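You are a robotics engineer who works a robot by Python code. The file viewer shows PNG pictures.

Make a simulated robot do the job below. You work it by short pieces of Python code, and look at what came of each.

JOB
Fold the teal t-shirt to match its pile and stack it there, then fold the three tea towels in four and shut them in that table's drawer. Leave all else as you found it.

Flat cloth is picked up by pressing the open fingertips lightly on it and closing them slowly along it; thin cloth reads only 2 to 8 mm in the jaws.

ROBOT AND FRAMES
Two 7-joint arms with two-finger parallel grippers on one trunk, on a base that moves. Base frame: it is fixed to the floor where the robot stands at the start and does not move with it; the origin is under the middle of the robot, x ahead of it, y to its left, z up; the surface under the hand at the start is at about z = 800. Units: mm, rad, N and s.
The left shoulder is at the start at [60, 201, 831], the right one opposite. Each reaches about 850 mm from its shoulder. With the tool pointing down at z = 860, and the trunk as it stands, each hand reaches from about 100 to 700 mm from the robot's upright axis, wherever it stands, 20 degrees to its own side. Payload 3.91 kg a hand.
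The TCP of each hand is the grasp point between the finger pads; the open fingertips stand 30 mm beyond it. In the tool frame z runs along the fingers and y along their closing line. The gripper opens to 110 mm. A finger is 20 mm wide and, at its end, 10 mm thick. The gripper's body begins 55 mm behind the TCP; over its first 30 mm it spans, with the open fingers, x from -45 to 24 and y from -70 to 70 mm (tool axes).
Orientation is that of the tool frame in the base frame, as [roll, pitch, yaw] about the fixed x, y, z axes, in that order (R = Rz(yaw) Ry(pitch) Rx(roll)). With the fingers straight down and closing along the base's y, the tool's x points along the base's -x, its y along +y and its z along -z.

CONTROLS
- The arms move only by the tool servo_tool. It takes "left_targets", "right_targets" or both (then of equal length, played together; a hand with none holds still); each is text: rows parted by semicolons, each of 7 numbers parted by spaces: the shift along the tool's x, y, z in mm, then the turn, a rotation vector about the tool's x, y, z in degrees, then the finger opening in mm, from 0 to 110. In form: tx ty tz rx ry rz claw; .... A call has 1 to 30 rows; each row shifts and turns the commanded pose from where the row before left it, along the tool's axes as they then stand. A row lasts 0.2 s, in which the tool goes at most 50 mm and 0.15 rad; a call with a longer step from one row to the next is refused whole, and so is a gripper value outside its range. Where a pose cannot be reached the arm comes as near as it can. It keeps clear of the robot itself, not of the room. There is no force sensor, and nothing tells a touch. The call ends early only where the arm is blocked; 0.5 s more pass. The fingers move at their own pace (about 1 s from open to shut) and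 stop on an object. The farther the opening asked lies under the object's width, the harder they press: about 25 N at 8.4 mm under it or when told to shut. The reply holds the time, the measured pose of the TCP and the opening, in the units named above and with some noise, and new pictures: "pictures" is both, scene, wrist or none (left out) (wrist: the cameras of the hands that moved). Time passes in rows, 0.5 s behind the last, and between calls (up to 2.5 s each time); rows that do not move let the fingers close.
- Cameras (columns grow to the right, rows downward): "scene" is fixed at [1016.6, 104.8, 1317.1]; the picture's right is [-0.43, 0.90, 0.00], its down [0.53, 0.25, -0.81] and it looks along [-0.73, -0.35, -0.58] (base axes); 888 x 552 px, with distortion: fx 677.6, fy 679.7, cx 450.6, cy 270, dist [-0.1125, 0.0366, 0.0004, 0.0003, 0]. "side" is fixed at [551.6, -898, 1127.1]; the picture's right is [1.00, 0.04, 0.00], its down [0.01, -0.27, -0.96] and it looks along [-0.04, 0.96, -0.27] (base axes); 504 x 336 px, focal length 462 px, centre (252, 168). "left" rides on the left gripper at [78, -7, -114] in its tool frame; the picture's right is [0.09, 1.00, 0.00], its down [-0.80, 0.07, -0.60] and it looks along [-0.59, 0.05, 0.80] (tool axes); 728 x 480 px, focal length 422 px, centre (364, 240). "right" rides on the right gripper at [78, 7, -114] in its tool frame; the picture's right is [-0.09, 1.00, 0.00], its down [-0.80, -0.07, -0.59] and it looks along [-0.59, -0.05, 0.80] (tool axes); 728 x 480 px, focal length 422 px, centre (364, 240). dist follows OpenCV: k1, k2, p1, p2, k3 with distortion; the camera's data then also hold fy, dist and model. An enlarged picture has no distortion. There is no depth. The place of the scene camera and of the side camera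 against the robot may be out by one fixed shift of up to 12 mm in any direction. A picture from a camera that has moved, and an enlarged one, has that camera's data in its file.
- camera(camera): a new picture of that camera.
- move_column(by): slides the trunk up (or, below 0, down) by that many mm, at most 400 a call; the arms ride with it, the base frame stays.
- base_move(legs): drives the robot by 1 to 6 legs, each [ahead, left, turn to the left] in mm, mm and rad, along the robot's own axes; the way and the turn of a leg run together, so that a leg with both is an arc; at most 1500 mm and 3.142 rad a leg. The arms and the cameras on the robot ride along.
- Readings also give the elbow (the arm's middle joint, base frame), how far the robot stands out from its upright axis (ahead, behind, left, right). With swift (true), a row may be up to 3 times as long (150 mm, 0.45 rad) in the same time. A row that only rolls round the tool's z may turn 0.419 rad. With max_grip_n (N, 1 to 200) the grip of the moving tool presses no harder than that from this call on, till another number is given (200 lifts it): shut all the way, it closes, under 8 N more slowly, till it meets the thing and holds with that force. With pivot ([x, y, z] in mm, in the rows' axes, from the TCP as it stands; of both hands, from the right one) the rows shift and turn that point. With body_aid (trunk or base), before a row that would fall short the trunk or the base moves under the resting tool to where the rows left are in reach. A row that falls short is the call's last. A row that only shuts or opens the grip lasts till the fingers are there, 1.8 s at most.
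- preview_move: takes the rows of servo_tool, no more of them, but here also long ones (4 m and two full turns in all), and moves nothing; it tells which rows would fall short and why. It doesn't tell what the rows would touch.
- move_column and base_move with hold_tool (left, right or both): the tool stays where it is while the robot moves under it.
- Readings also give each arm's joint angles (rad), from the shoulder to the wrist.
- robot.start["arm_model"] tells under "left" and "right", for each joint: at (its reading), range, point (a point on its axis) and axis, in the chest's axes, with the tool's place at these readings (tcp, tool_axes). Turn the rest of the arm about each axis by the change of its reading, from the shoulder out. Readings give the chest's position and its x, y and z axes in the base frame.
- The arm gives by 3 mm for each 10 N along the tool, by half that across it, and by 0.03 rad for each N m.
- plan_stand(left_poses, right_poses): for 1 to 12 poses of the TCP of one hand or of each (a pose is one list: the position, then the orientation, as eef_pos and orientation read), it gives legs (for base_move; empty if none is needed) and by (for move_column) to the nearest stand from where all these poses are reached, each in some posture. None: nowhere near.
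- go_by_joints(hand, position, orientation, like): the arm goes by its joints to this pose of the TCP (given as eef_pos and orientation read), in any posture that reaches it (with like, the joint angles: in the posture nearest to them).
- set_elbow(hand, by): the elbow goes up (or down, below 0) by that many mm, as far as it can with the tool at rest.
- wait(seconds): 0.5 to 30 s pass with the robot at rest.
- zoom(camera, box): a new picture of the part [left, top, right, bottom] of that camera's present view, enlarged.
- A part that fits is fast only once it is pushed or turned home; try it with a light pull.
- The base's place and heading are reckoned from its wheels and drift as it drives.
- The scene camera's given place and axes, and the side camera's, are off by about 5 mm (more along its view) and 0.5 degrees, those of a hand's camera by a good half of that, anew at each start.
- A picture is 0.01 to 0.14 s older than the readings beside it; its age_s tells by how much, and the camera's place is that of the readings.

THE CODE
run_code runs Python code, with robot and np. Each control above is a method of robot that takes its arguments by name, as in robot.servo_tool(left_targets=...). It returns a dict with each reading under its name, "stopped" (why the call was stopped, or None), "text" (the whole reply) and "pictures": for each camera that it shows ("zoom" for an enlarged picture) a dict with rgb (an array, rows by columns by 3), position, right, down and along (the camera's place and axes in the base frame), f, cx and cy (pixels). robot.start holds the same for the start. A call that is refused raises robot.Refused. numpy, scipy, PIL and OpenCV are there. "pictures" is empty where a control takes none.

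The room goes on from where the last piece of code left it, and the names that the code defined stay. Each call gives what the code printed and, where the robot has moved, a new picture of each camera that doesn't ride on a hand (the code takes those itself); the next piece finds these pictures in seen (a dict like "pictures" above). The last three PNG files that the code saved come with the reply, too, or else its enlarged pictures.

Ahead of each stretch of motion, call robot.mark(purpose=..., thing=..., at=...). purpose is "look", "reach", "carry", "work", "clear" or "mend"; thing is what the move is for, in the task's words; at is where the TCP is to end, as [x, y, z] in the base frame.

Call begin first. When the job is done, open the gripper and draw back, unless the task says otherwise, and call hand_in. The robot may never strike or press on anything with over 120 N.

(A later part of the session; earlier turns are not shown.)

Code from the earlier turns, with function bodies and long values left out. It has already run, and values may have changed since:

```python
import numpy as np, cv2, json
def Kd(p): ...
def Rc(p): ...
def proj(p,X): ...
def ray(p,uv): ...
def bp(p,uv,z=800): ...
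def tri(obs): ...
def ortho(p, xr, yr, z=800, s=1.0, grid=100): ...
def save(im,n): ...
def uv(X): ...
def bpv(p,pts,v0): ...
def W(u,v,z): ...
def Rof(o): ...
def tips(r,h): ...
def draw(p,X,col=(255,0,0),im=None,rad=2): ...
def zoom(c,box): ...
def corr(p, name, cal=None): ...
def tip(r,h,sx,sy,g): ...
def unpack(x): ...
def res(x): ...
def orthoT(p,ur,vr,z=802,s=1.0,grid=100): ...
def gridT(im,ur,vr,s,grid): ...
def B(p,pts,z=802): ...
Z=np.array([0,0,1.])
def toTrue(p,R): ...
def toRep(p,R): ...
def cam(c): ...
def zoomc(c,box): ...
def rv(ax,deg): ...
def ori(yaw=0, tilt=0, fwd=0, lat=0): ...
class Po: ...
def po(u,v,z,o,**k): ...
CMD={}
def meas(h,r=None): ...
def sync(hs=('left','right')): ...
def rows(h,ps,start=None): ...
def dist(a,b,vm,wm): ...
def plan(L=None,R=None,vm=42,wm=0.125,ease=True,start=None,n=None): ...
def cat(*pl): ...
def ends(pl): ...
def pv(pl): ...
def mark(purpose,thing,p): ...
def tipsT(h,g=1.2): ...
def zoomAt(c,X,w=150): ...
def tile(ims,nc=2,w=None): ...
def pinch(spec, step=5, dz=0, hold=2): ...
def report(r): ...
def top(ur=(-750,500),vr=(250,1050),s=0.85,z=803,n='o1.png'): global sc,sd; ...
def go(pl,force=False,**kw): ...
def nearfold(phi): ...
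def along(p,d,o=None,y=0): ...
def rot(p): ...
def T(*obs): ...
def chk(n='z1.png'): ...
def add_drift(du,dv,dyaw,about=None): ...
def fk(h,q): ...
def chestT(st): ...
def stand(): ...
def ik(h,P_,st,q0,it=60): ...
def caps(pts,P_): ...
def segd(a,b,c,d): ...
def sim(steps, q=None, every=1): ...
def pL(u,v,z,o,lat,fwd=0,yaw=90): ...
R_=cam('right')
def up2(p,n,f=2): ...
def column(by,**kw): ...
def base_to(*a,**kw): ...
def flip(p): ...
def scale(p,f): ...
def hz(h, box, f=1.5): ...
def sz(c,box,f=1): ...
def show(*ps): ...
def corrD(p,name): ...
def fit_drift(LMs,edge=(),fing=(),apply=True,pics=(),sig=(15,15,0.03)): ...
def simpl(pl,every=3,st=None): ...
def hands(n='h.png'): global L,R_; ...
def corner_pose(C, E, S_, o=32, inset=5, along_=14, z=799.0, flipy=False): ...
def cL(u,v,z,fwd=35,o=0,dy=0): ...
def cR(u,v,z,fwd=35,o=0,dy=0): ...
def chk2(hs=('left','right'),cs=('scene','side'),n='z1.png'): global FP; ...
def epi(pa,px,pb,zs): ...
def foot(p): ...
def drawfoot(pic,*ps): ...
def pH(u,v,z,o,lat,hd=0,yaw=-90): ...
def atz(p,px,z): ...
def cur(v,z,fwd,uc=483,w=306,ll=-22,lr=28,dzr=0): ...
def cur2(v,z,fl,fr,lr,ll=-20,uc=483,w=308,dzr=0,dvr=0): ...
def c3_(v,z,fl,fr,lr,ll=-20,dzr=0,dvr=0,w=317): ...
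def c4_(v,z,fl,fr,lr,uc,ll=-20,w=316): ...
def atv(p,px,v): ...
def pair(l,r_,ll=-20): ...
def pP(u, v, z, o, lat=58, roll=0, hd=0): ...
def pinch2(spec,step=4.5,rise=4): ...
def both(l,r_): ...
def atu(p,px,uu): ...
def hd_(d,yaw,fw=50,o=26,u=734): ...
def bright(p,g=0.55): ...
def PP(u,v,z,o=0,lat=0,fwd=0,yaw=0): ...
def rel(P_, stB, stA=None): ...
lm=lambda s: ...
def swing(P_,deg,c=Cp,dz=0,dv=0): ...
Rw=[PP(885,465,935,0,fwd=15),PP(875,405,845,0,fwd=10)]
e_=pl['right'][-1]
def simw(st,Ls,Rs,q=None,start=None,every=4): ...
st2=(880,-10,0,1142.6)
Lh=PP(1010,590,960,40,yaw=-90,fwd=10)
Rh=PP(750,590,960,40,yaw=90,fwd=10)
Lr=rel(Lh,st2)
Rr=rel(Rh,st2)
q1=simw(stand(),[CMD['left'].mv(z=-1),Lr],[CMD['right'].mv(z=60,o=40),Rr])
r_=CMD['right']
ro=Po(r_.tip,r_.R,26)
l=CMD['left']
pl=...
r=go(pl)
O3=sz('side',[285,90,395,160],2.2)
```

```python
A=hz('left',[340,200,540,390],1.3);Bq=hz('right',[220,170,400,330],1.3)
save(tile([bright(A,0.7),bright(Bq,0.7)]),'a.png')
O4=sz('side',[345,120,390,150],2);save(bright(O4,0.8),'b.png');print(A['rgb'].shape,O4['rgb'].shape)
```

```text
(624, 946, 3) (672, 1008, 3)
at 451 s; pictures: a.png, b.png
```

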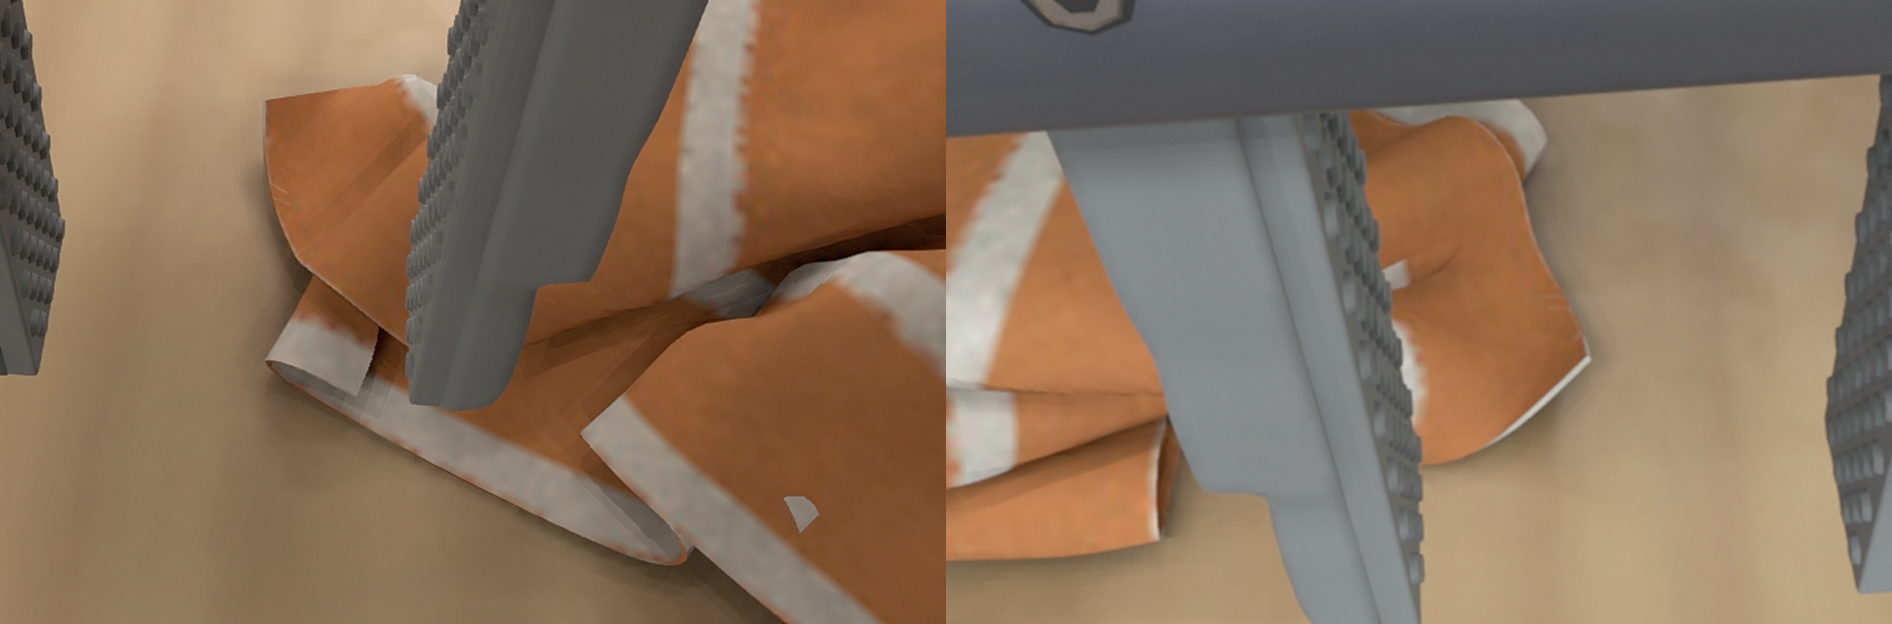

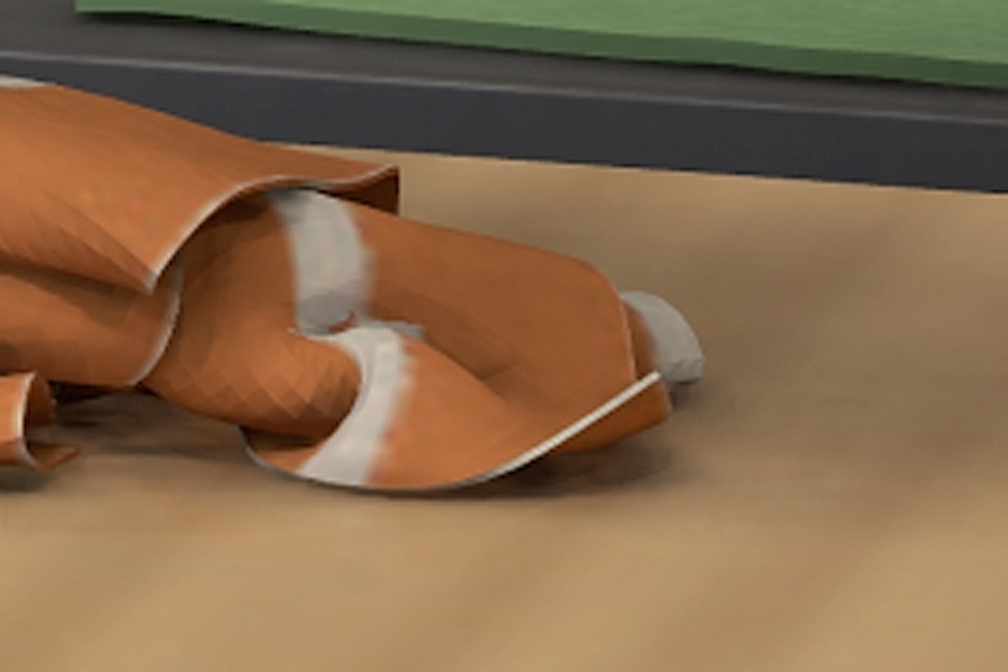

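```python
print("A' tip",T((A,(265,100)),(Bq,(644,357))),T((A,(265,100)),(O4,(660,372))),T((Bq,(644,357)),(O4,(660,372))))
print("A' hem stripe",T((A,(408,76)),(O4,(340,485))),"side bend",T((A,(298,258)),(O4,(628,305))))
print("B' loop",T((A,(267,360)),(O4,(703,365))),T((A,(267,360)),(Bq,(601,143))))
print("B' flap corner",[B(A,[(360,394)],z) for z in (805,812,818)],"side edge",B(A,[(440,462),(660,562)],802))
```

```text
A' tip (array([864.9, 615.7, 818.7]), np.float64(1.1)) (array([864.4, 615.9, 818.2]), np.float64(1.2)) (array([865.2, 615.6, 818. ]), np.float64(0.1))
A' hem stripe (array([844.8, 577.2, 802. ]), np.float64(19.4)) side bend (array([913.1, 604. , 818.1]), np.float64(5.3))
B' loop (array([933.9, 612.3, 805.6]), np.float64(3.7)) (array([934.5, 612.2, 806.7]), np.float64(1.5))
B' flap corner [array([[942.5, 590.4, 805. ]]), array([[946. , 589.6, 812. ]]), array([[948.9, 588.8, 818. ]])] side edge [[958.  572.  802. ]
 [979.8 526.4 802. ]]
at 451 s; pictures: none, as the robot has not moved
```

```python
Ra=PP(871,606,799.5,36,yaw=90,fwd=3,lat=4);La=PP(985,600,850,40,yaw=-90,fwd=3,lat=-6)
pl=plan(L=[La],R=[Ra.mv(z=85,u=-35),Ra.mv(z=36)][-1:])
pl=plan(L=[PP(995,597,890,40,yaw=-90,fwd=5,lat=-4),La],R=[Ra.mv(z=80,u=-22),Ra.mv(z=36)])
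simpl(pl,3)
mark('mend','orange tea towel',Ra)
go(pl);hands()
A=hz('left',[264,170,524,400],1.3);Bq=hz('right',[224,200,504,440],1.3)
save(tile([bright(A,.7),bright({'rgb':drawfoot(Bq,Ra.mv(z=3))},.7)]),'a.png')
```

```text
0  l e0 q[-0.1  0.9  0.1  1.3 -0.6  0.9 -1.1] elb[1126  313 1348] | r e0 q[ 0.   1.   0.4  1.3 -0.8  1.  -0.9] elb[ 606  328 1317] | gap 143
3  l e0 q[-0.   1.1  0.1  1.2 -0.5  0.9 -1.1] elb[1125  345 1299] | r e0 q[-0.1  1.3  0.4  1.  -0.8  1.  -0.9] elb[ 660  369 1246] | gap 66
5  l e0 q[-0.   1.2  0.1  1.1 -0.5  0.9 -1.2] elb[1122  361 1265] | r e0 q[-0.1  1.4  0.4  0.9 -0.8  1.  -0.9] elb[ 682  378 1214] | gap 38
t 452.3 stopped None | chest [ 880.1  -10.8 1143.1] hd -2.7
  left tip(u,v,z)=[984.  600.3 849.5] dir=[-0.102  0.054 -0.993] y=[0.003 0.999 0.054] o=40.4 err [-1.   0.3 -0.5] elb [1112.4  406.7 1267.6] q [-0.01  1.17  0.14  1.15 -0.52  0.85 -1.16]
  right tip(u,v,z)=[869.3 604.6 833.3] dir=[ 0.063  0.053 -0.997] y=[-0.001 -0.999 -0.053] o=36.4 err [-1.7 -1.4 -2.2] elb [ 669.5  403.4 1221.3] q [-0.09  1.36  0.36  0.97 -0.8   0.99 -0.91]
at 452 s; pictures: scene, side, h.png, a.png
```

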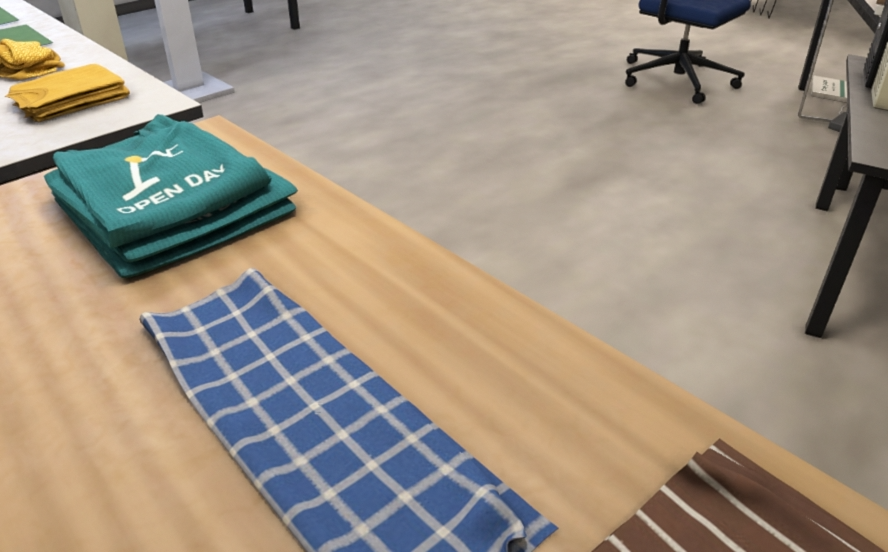

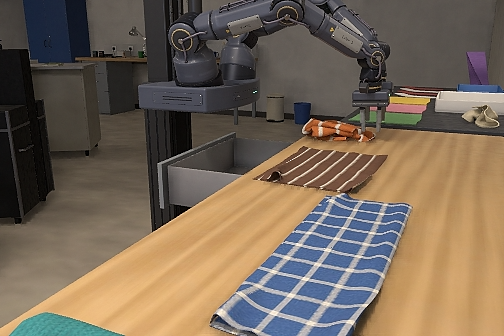

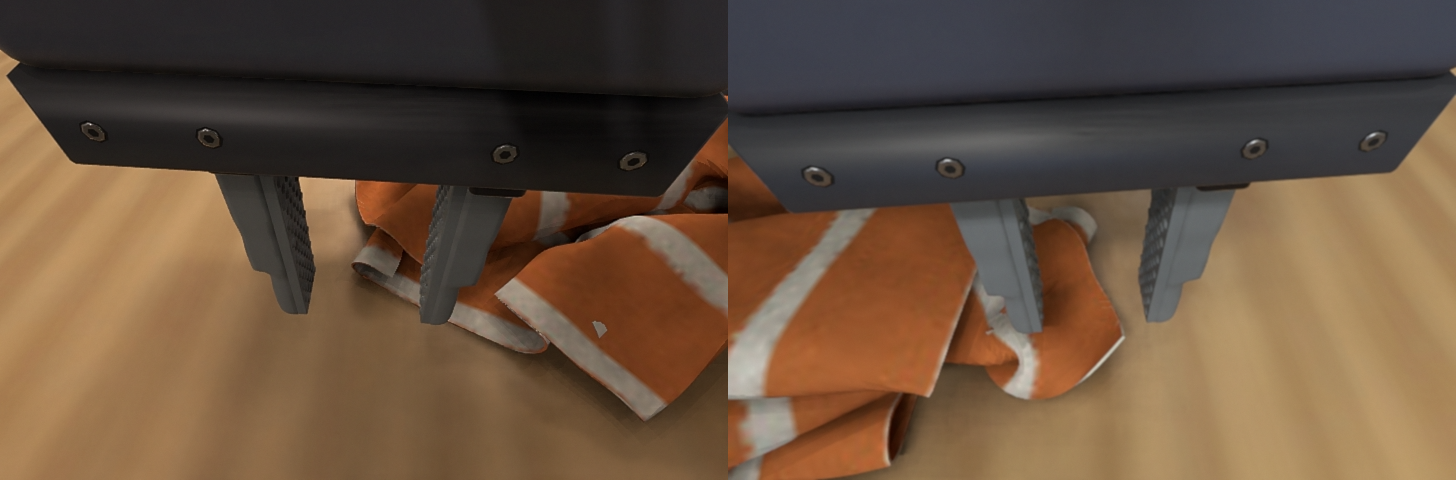

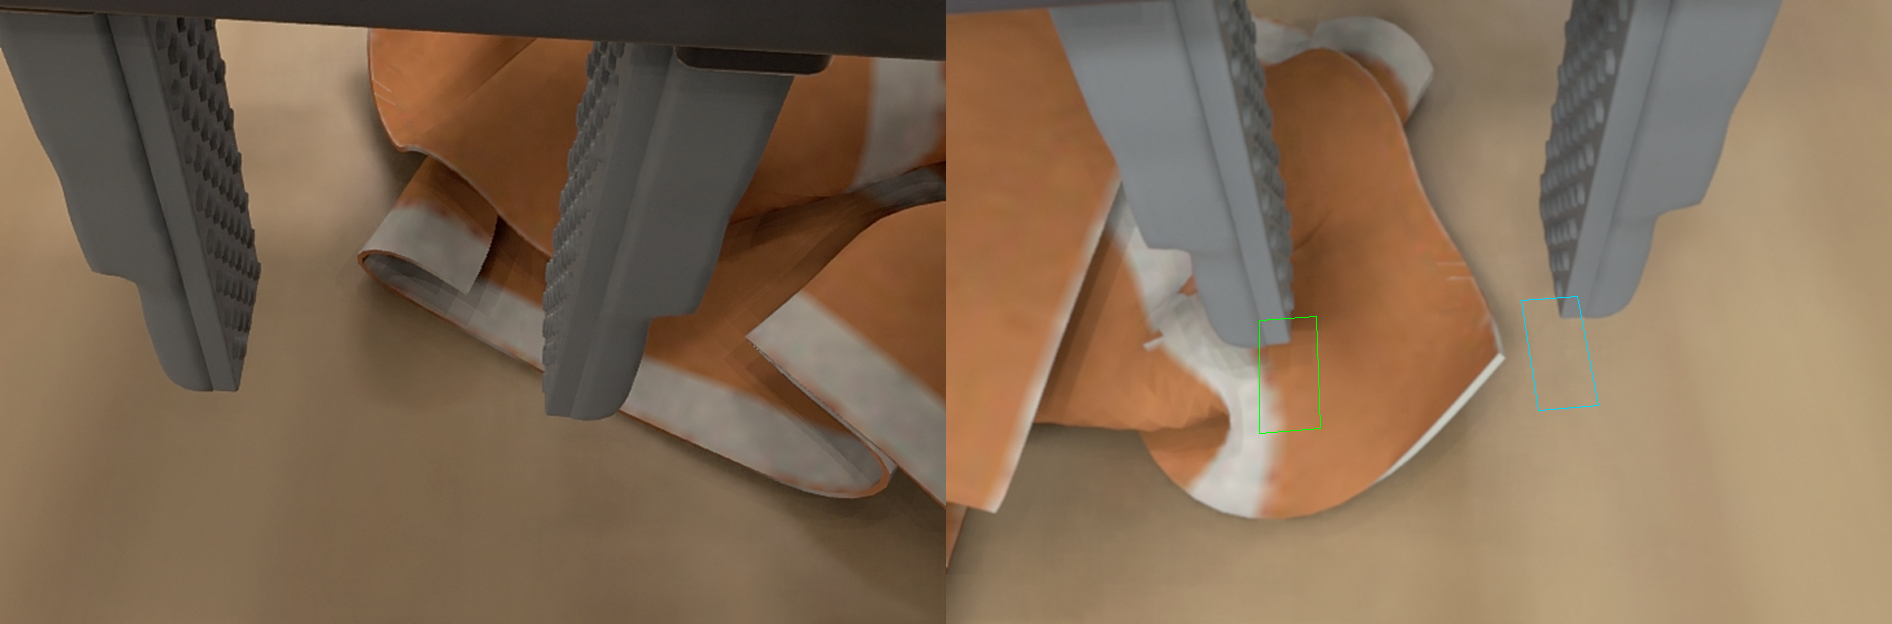

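```python
Ra=PP(872,610,800,36,yaw=90,fwd=1,lat=3)
go({'right':[Ra.mv(z=22),Ra.mv(z=9),Ra.mv(z=3),Ra]})
hands('h0.png')
e=uv(meas('right').tip-CMD['right'].tip)[0]
if e[2]>0.8:
    go(pinch2({'right':1}));hands()
    Bq=hz('right',[224,200,504,440],1.3);save(bright(Bq,.7),'a.png')
```

```text
t 453.3 stopped None | chest [ 880.2  -11.  1143.3] hd -2.7
  left tip(u,v,z)=[984.  600.2 849.9] dir=[-0.102  0.054 -0.993] y=[0.003 0.999 0.054] o=40.4 err [-1.   0.2 -0.1] elb [1112.4  406.7 1267.6] q [-0.01  1.17  0.14  1.15 -0.52  0.85 -1.16]
  right tip(u,v,z)=[872.8 610.1 803. ] dir=[ 0.048  0.02  -0.999] y=[-0.002 -1.    -0.021] o=36.3 err [0.8 0.1 3. ] elb [ 682.2  409.6 1184.9] q [-0.1   1.47  0.35  0.84 -0.78  1.03 -0.95]
t 462.1 stopped None | chest [ 880.2  -10.8 1143.2] hd -2.7
  left tip(u,v,z)=[984.1 600.4 849.7] dir=[-0.102  0.054 -0.993] y=[0.003 0.999 0.054] o=40.4 err [-0.9  0.4 -0.3] elb [1112.4  406.7 1267.6] q [-0.01  1.17  0.14  1.15 -0.52  0.85 -1.16]
  right tip(u,v,z)=[872.2 592.6 803.9] dir=[ 0.047  0.015 -0.999] y=[ 0.003 -1.    -0.015] o=2.1 err [ 0.2 -1.9 -0.1] elb [ 680.   409.1 1200.8] q [-0.1   1.42  0.34  0.94 -0.79  0.98 -0.91]
at 462 s; pictures: scene, side, h0.png, h.png, a.png
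```

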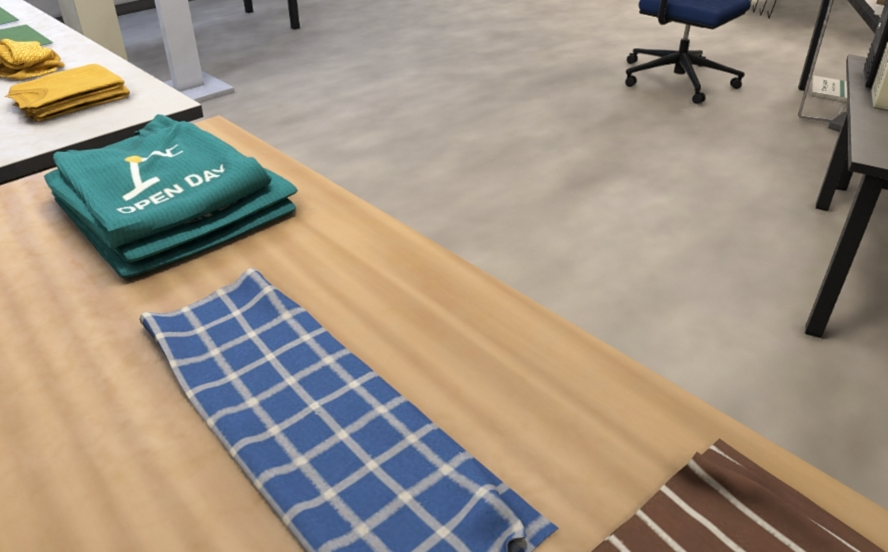

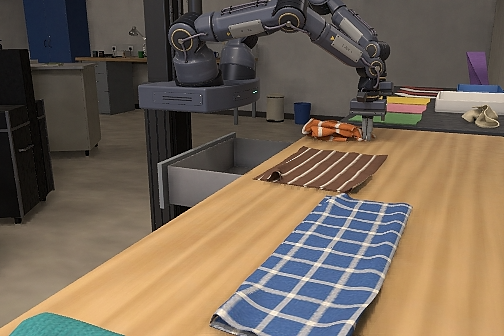

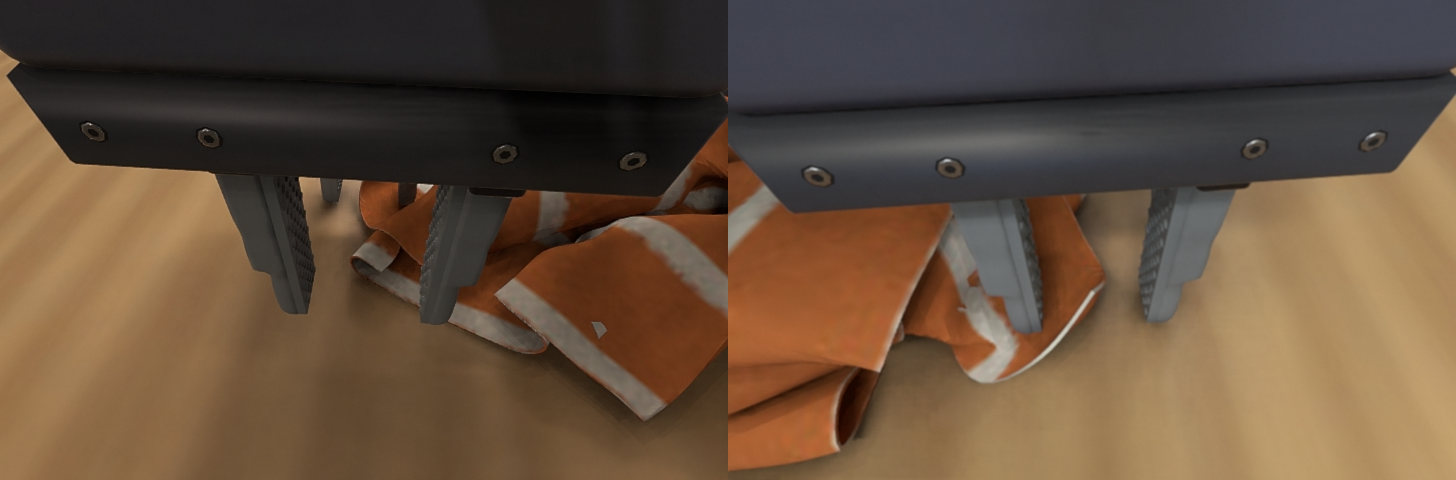

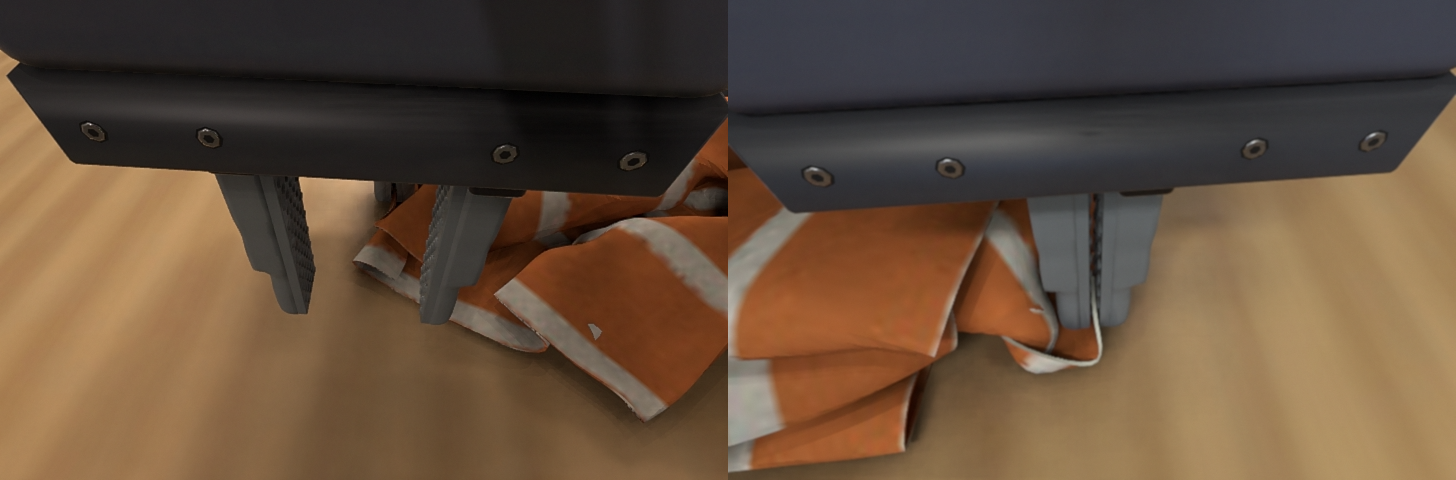

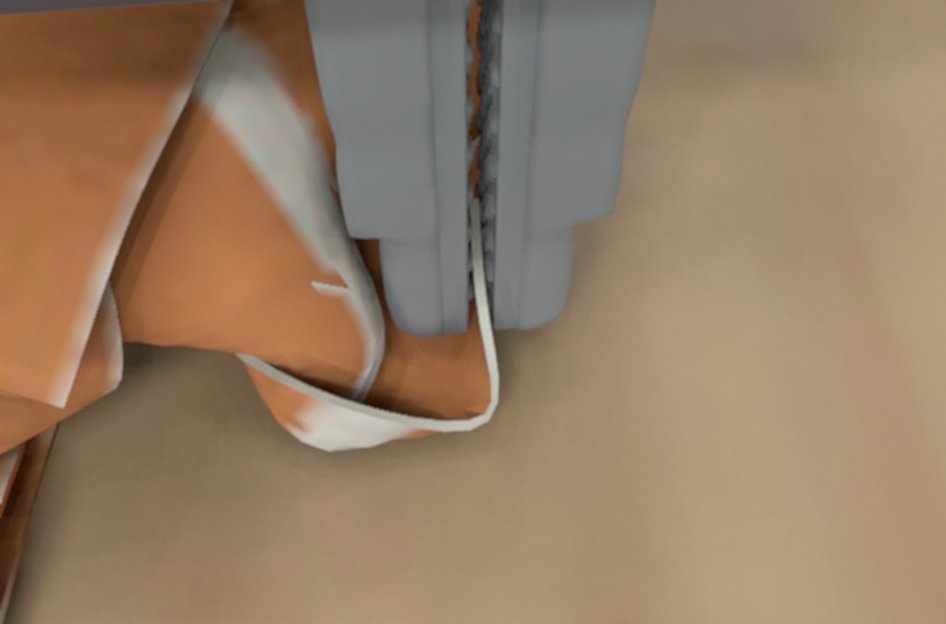

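```python
r_=CMD['right'];l=CMD['left']
Rw=[PP(862,605,850,0,yaw=100),PP(810,620,865,0,yaw=150),PP(765,610,830,0,yaw=185),PP(748,603,805,0,yaw=190)]
Lw=[l.mv(z=0.5),l.mv(u=-8,z=1),l.mv(u=-18,z=1),PP(962,600,850,40,yaw=-90,fwd=3,lat=-3)]
pl=plan(L=Lw,R=Rw,wm=0.14)
simpl(pl,3)
mark('mend','orange tea towel',Rw[-1])
go(pl);hands()
O4=sz('side',[295,110,395,160],2.2);save(bright(O4,0.8),'b.png')
```

```text
0  l e0 q[-0.   1.2  0.1  1.1 -0.5  0.9 -1.2] elb[1122  361 1265] | r e0 q[-0.1  1.4  0.4  0.9 -0.8  1.1 -1. ] elb[ 691  379 1208] | gap 36
3  l e0 q[-0.   1.2  0.1  1.1 -0.5  0.9 -1.2] elb[1122  361 1265] | r e0 q[-0.1  1.4  0.4  0.9 -0.8  1.2 -1.4] elb[ 679  378 1215] | gap 40
6  l e0 q[-0.   1.2  0.1  1.1 -0.5  0.9 -1.2] elb[1119  361 1265] | r e0 q[-0.   1.4  0.5  0.9 -0.9  1.2 -1.9] elb[ 659  377 1214] | gap 51
9  l e0 q[-0.   1.2  0.1  1.1 -0.5  0.9 -1.2] elb[1115  362 1265] | r e0 q[ 0.1  1.3  0.5  0.9 -0.9  1.2 -2.3] elb[ 636  376 1210] | gap 69
12  l e0 q[-0.1  1.2  0.1  1.1 -0.5  0.9 -1.1] elb[1104  363 1264] | r e0 q[ 0.2  1.4  0.5  1.  -1.   1.1 -2.7] elb[ 604  373 1193] | gap 99
13  l e0 q[-0.1  1.2  0.1  1.1 -0.5  0.9 -1.1] elb[1095  363 1264] | r e0 q[ 0.2  1.4  0.5  1.  -1.   1.1 -2.7] elb[ 596  372 1186] | gap 107
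t 465.5 stopped None | chest [ 879.8  -10.8 1143.3] hd -2.7
  left tip(u,v,z)=[960.8 599.9 850.6] dir=[-0.054  0.054 -0.997] y=[0.    0.999 0.054] o=40.4 err [-1.2 -0.1  0.6] elb [1083.8  407.8 1268.9] q [-0.09  1.2   0.11  1.12 -0.54  0.87 -1.09]
  right tip(u,v,z)=[746.  601.2 804.7] dir=[-0.003 -0.001 -1.   ] y=[-0.985  0.171  0.003] o=2.1 err [-2.  -1.8 -0.3] elb [ 578.7  392.9 1186.8] q [ 0.2   1.36  0.54  1.03 -1.06  1.08 -2.71]
at 466 s; pictures: scene, side, h.png, b.png
```

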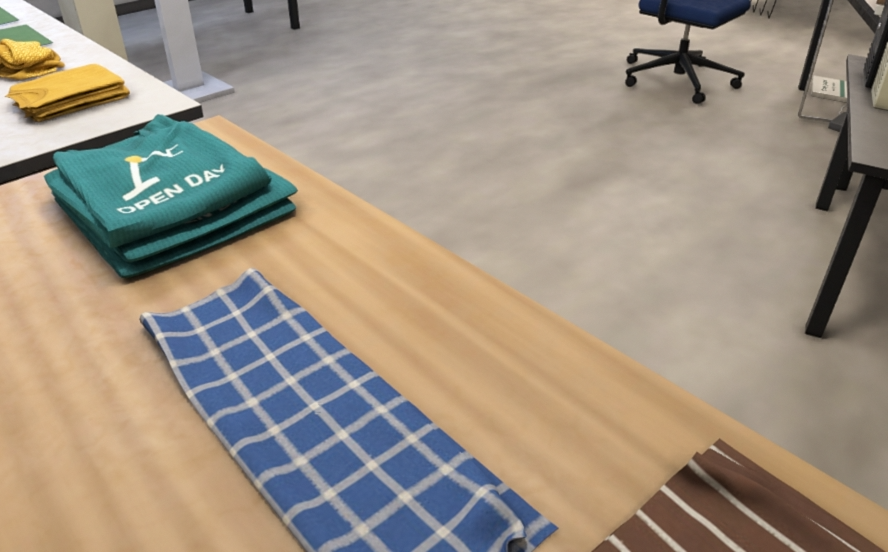

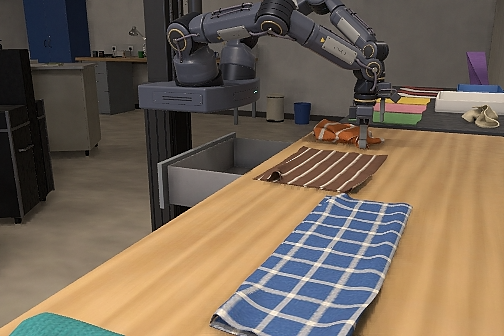

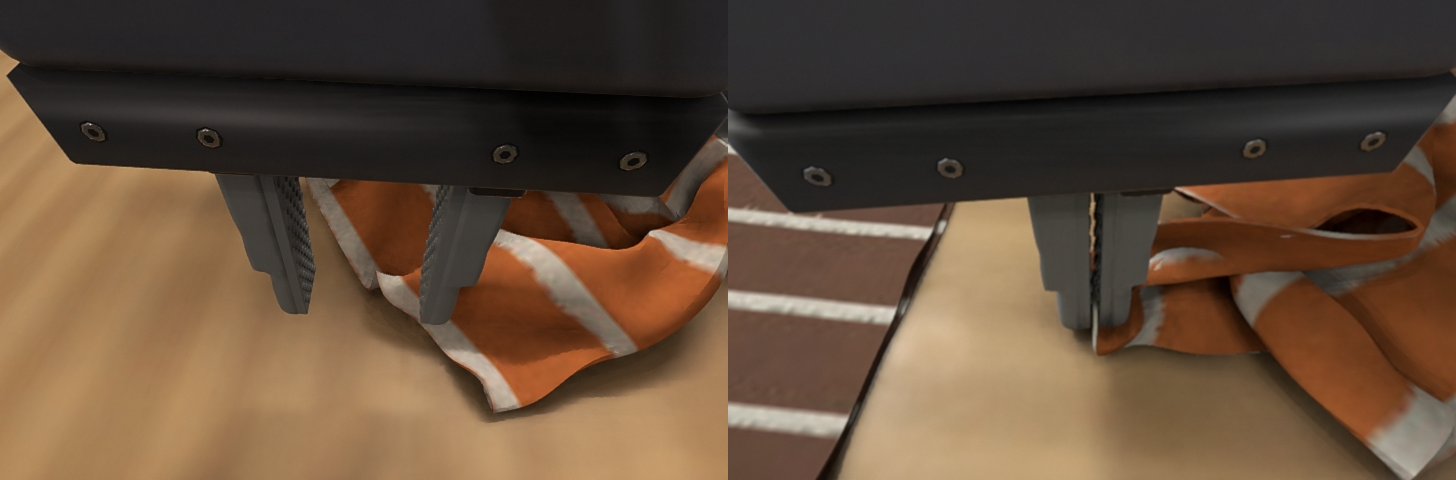

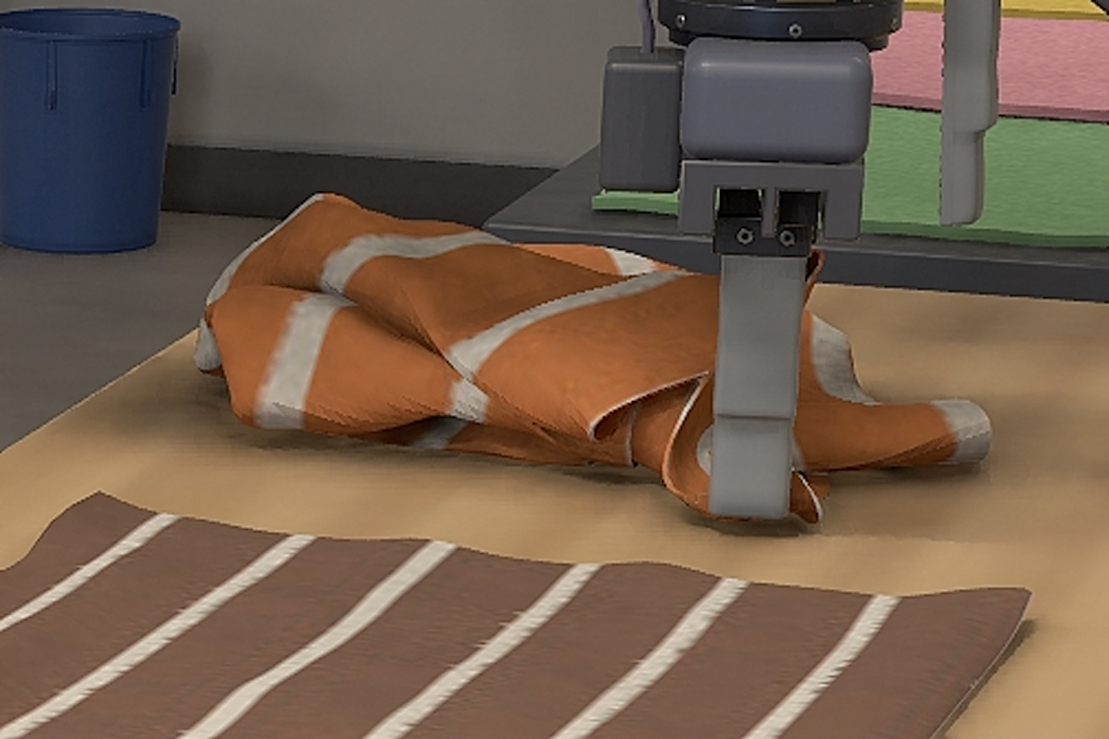

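```python
print("B' loop",T((R_,(1412-728,479)),(O4,(988,462))),B(R_,[(1412-728,479),(1455-728,410),(1368-728,440)],808))
r_=CMD['right'];l=CMD['left']
r1=r_.mv(u=-7,o=16);r2=r_.mv(u=-15,o=32)
Rw=[Po(r2.tip+Z*40,rv(Z,-8)@r2.R,34),PP(735,600,850,36,yaw=100),PP(742,602,845,36,yaw=22)]
Lw=[l.mv(z=3,v=3),PP(940,630,870,44,yaw=-85,fwd=5,lat=-6),PP(915,650,860,44,yaw=-80,fwd=6,lat=-8)]
pl=cat({'right':[r1,r2,r2.mv(z=0.3),r2.mv(z=0.6)],'left':[l]*4},plan(L=Lw,R=Rw,wm=0.146,start={'left':l,'right':r2}))
simpl(pl,4)
mark('mend','orange tea towel',Rw[-1])
go(pl);hands()
O4=sz('side',[295,110,395,160],2.2);save(bright(O4,0.8),'b.png')
```

```text
B' loop (array([844.4, 649.3, 803.1]), np.float64(2.8)) [[841.2 649.4 808. ]
 [862.1 628.3 808. ]
 [831.6 639.8 808. ]]
0  l e0 q[-0.1  1.2  0.1  1.1 -0.5  0.9 -1.1] elb[1095  363 1265] | r e0 q[ 0.2  1.4  0.5  1.  -1.1  1.1 -2.7] elb[ 590  371 1185] | gap 113
4  l e0 q[-0.1  1.2  0.1  1.1 -0.5  0.9 -1.1] elb[1095  363 1264] | r e0 q[ 0.2  1.3  0.6  1.  -1.   1.1 -2.7] elb[ 582  366 1204] | gap 116
8  l e0 q[-0.1  1.2  0.1  1.1 -0.5  0.9 -1.1] elb[1094  364 1263] | r e0 q[ 0.2  1.3  0.5  1.1 -1.   1.1 -2.1] elb[ 588  363 1223] | gap 111
12  l e0 q[-0.1  1.2  0.1  1.  -0.5  0.9 -1.1] elb[1090  365 1260] | r e0 q[ 0.1  1.2  0.4  1.1 -0.9  1.1 -1.6] elb[ 597  363 1233] | gap 111
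16  l e0 q[-0.1  1.3  0.1  1.  -0.5  0.9 -1.1] elb[1084  368 1253] | r e0 q[ 0.1  1.2  0.3  1.1 -0.8  1.  -1.1] elb[ 608  363 1243] | gap 114
20  l e0 q[-0.1  1.3  0.1  0.9 -0.5  0.9 -1. ] elb[1077  371 1244] | r e0 q[ 0.1  1.2  0.2  1.1 -0.7  1.  -0.5] elb[ 621  363 1250] | gap 87
24  l e0 q[-0.1  1.3  0.1  0.8 -0.5  1.  -1. ] elb[1070  374 1232] | r e0 q[-0.   1.2  0.1  1.1 -0.6  1.  -0. ] elb[ 637  364 1254] | gap 63
25  l e0 q[-0.1  1.3  0.1  0.8 -0.5  1.  -1. ] elb[1069  374 1231] | r e0 q[-0.   1.2  0.1  1.1 -0.6  1.   0. ] elb[ 639  364 1254] | gap 61
t 471.1 stopped None | chest [ 879.6  -10.6 1143.1] hd -2.7
  left tip(u,v,z)=[914.2 648.7 858.9] dir=[-0.143  0.099 -0.985] y=[0.167 0.983 0.075] o=43.7 err [-0.8 -1.3 -1.1] elb [1056.5  417.9 1235.4] q [-0.12  1.33  0.15  0.84 -0.45  0.95 -1.01]
  right tip(u,v,z)=[740.3 601.5 843.8] dir=[ 0.001 -0.001 -1.   ] y=[ 0.927 -0.374  0.002] o=36.1 err [-1.7 -0.5 -1.2] elb [ 625.1  388.6 1256.2] q [-0.01  1.2   0.12  1.07 -0.57  0.97  0.02]
at 471 s; pictures: scene, side, h.png, b.png
```

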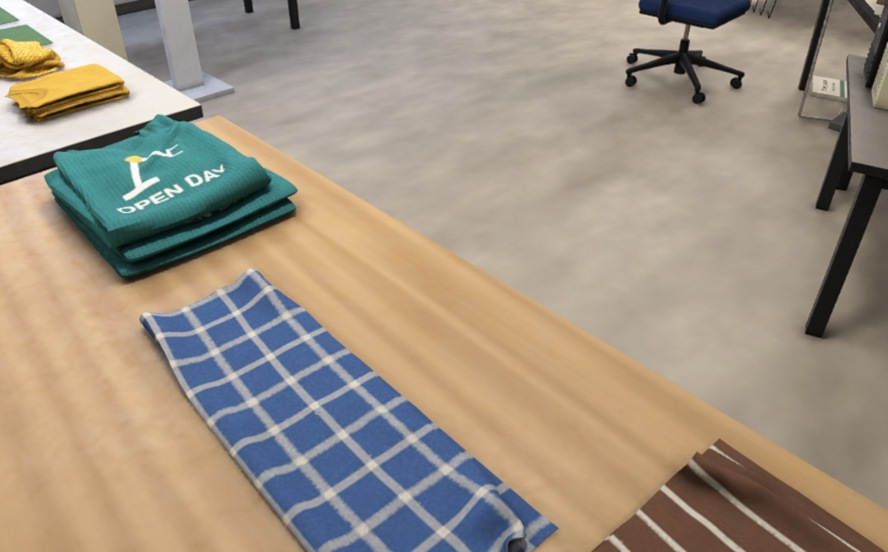

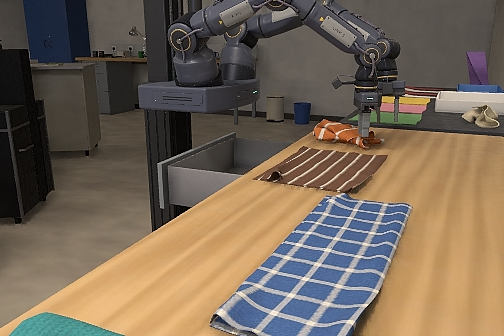

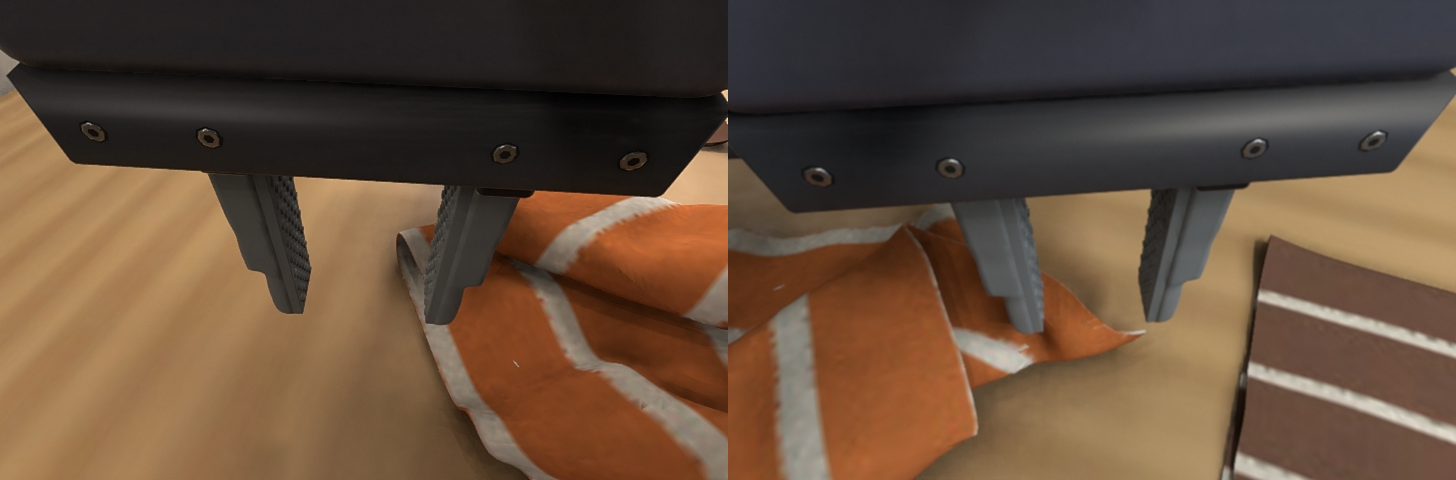

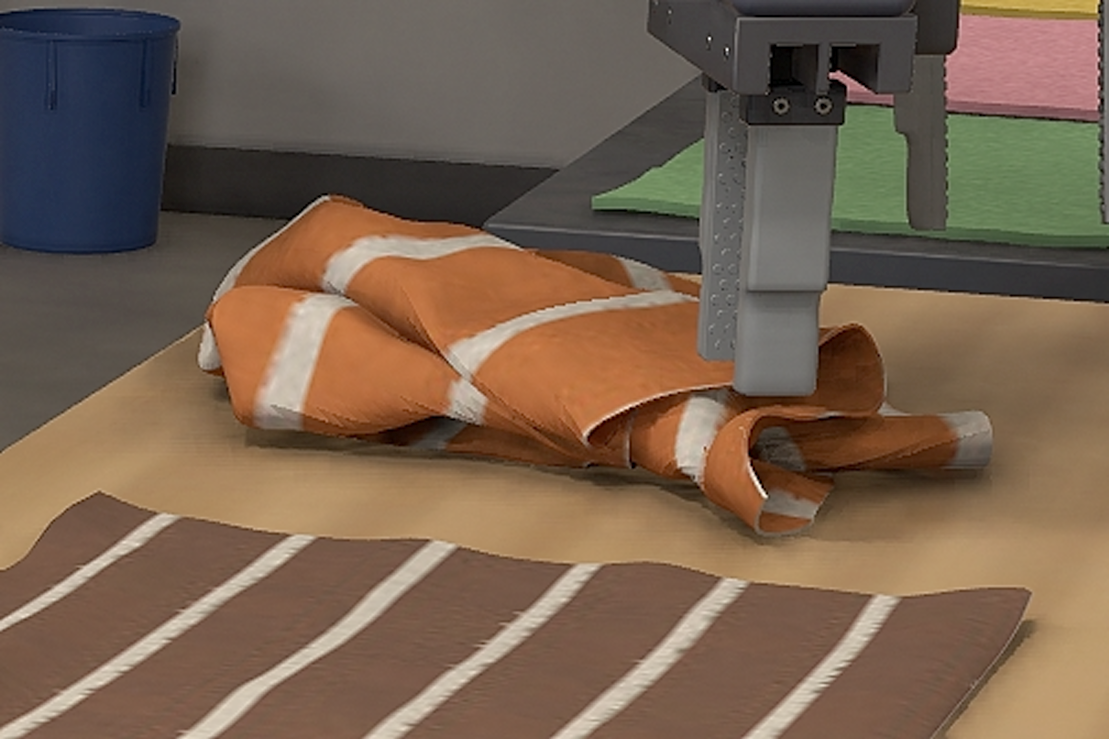

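```python
A=hz('left',[330,190,530,360],1.3);Bq=hz('right',[170,200,450,420],1.3)
save(tile([bright(A,.7),bright(Bq,.7)]),'a.png')
O4=sz('side',[345,128,390,160],2.2);save(bright(O4,0.7),'b.png')
```

```text
at 471 s; pictures: a.png, b.png
```

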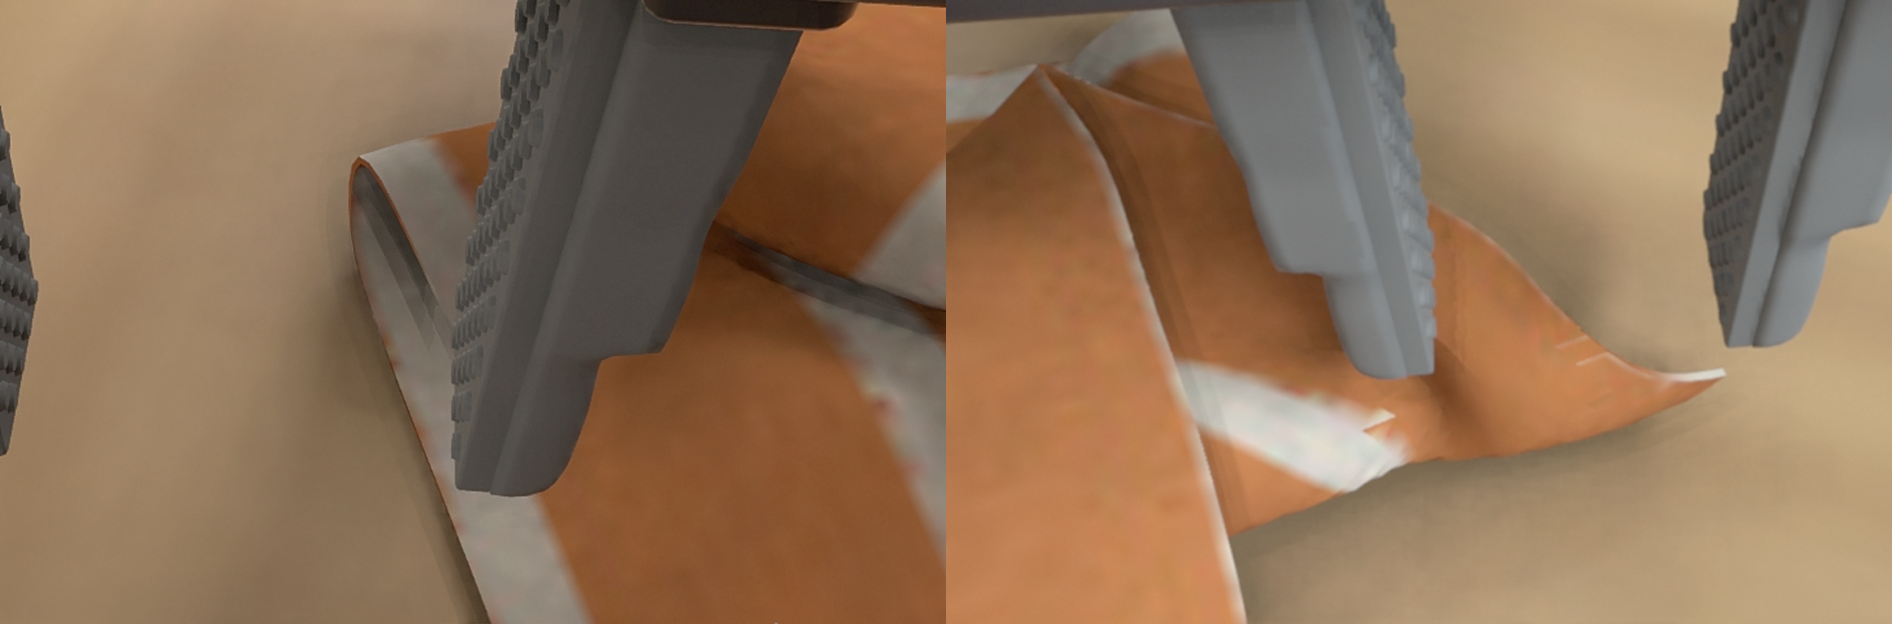

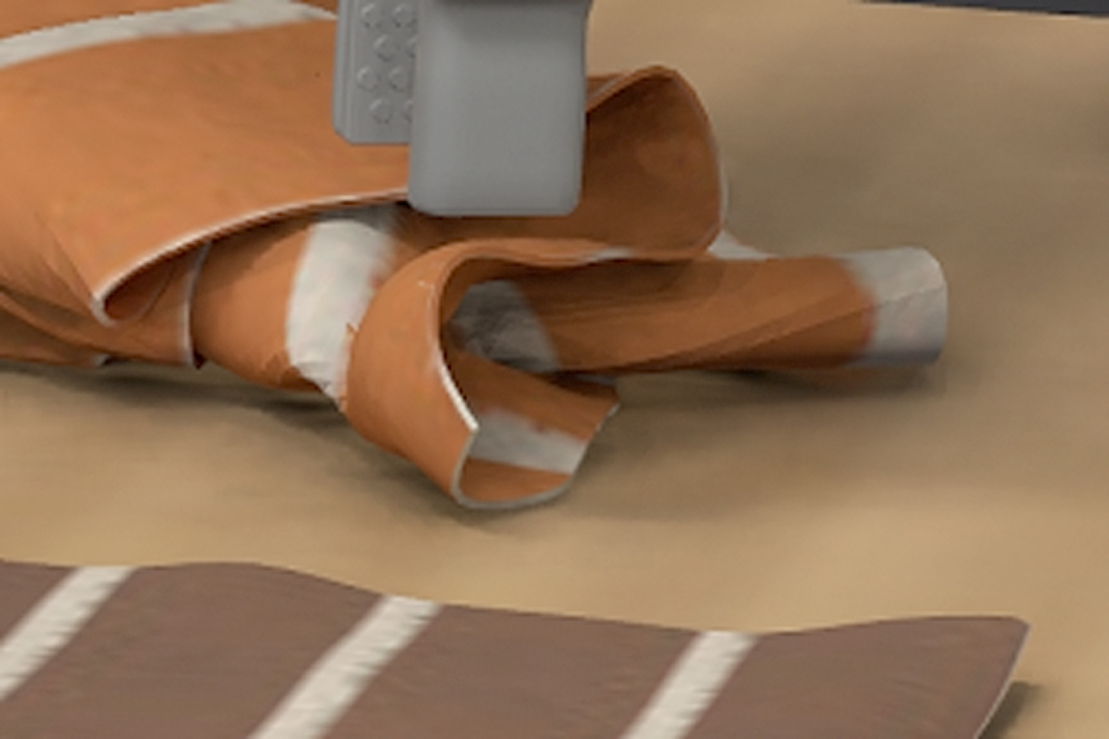

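```python
print('tip',T((Bq,(778,372)),(O4,(476,430))))
print('mark on side edge',T((Bq,(648,345)),(O4,(435,285))))
print('hem on table',B(O4,[(470,505),(565,487),(578,458),(620,405)],801))
print('stripe speck',T((Bq,(447,415)),(O4,(352,326))))
print('lip far',T((Bq,(487,205)),(O4,(560,247))))
print("B' loop",T((A,(360,160)),(O4,(935,258))),'B side edge',B(A,[(355,250),(420,430),(490,620)],802))
```

```text
tip (array([720.6, 610.1, 815.8]), np.float64(9.6))
mark on side edge (array([738.9, 601. , 830.6]), np.float64(13.2))
hem on table [[738.3 605.7 801. ]
 [753.3 615.3 801. ]
 [770.8 614.  801. ]
 [804.8 613.8 801. ]]
stripe speck (array([765.5, 586.5, 818.6]), np.float64(17.7))
lip far (array([768.1, 613.4, 832.1]), np.float64(24.8))
B' loop (array([834.9, 650.5, 818.4]), np.float64(4.0)) B side edge [[839.2 651.1 802. ]
 [873.2 634.7 802. ]
 [901.9 620.6 802. ]]
at 471 s; pictures: none, as the robot has not moved
```

```python
m=meas('right')
save(drawfoot(O4,m),'b.png')
X=[W(720,610,816),W(722,602,820),W(738,606,801),W(753,615,801),W(771,614,801)]
im=drawfoot(Bq,m)
for x in X:
    p=proj(Bq,x)[0];cv2.circle(im,(int(p[0]),int(p[1])),4,(255,0,0),1)
save(im,'a.png')
print([atu(O4,(476,430),x) for x in (710,720,730)],[B(Bq,[(778,372)],z)[0] for z in (805,815,825,835)])
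```

```text
[array([710., 611., 818.]), array([720., 609., 815.]), array([730., 607., 813.])] [array([720.9, 616.6, 805. ]), array([720.9, 611.8, 815. ]), array([720.9, 607.1, 825. ]), array([720.8, 602.3, 835. ])]
at 471 s; pictures: b.png, a.png
```

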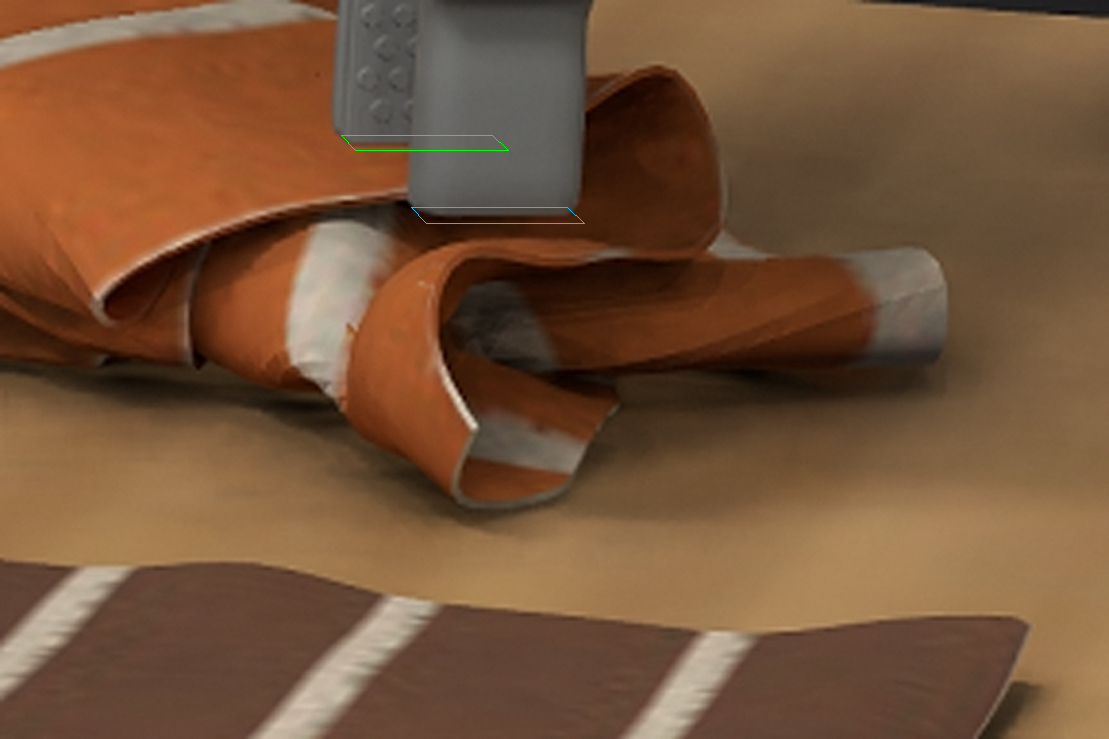

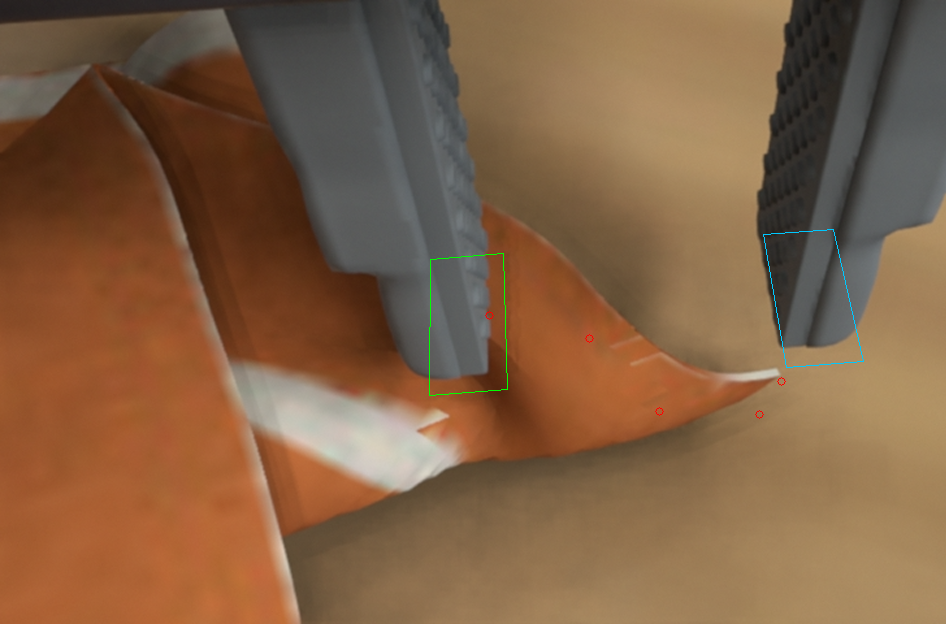

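```python
f=lambda v,z,u=731:PP(u,v,z,42,yaw=8)
pl=plan(R=[f(632,843,733),f(634,828),f(620,818),f(606,807),f(599,800)],vm=12)
mark('mend','orange tea towel',pl['right'][-1])
go(pl);hands()
Bq=hz('right',[170,200,450,420],1.3);save(bright(Bq,.7),'a.png')
O4=sz('side',[345,128,390,160],2.2);save(bright(O4,0.7),'b.png')
```

```text
t 473.2 stopped None | chest [ 879.7  -10.8 1143.2] hd -2.7
  left tip(u,v,z)=[914.8 648.9 859.4] dir=[-0.143  0.1   -0.985] y=[0.165 0.983 0.076] o=43.7 err [-0.2 -1.1 -0.6] elb [1056.4  416.6 1234.1] q [-0.12  1.33  0.15  0.84 -0.45  0.95 -1.01]
  right tip(u,v,z)=[730.1 598.8 802.6] dir=[ 0.    -0.002 -1.   ] y=[ 0.99 -0.14  0.  ] o=41.3 err [-0.9 -0.2  2.6] elb [ 632.1  396.6 1233.1] q [ 0.    1.28  0.06  1.05 -0.53  0.89  0.22]
at 473 s; pictures: scene, side, h.png, a.png, b.png
```

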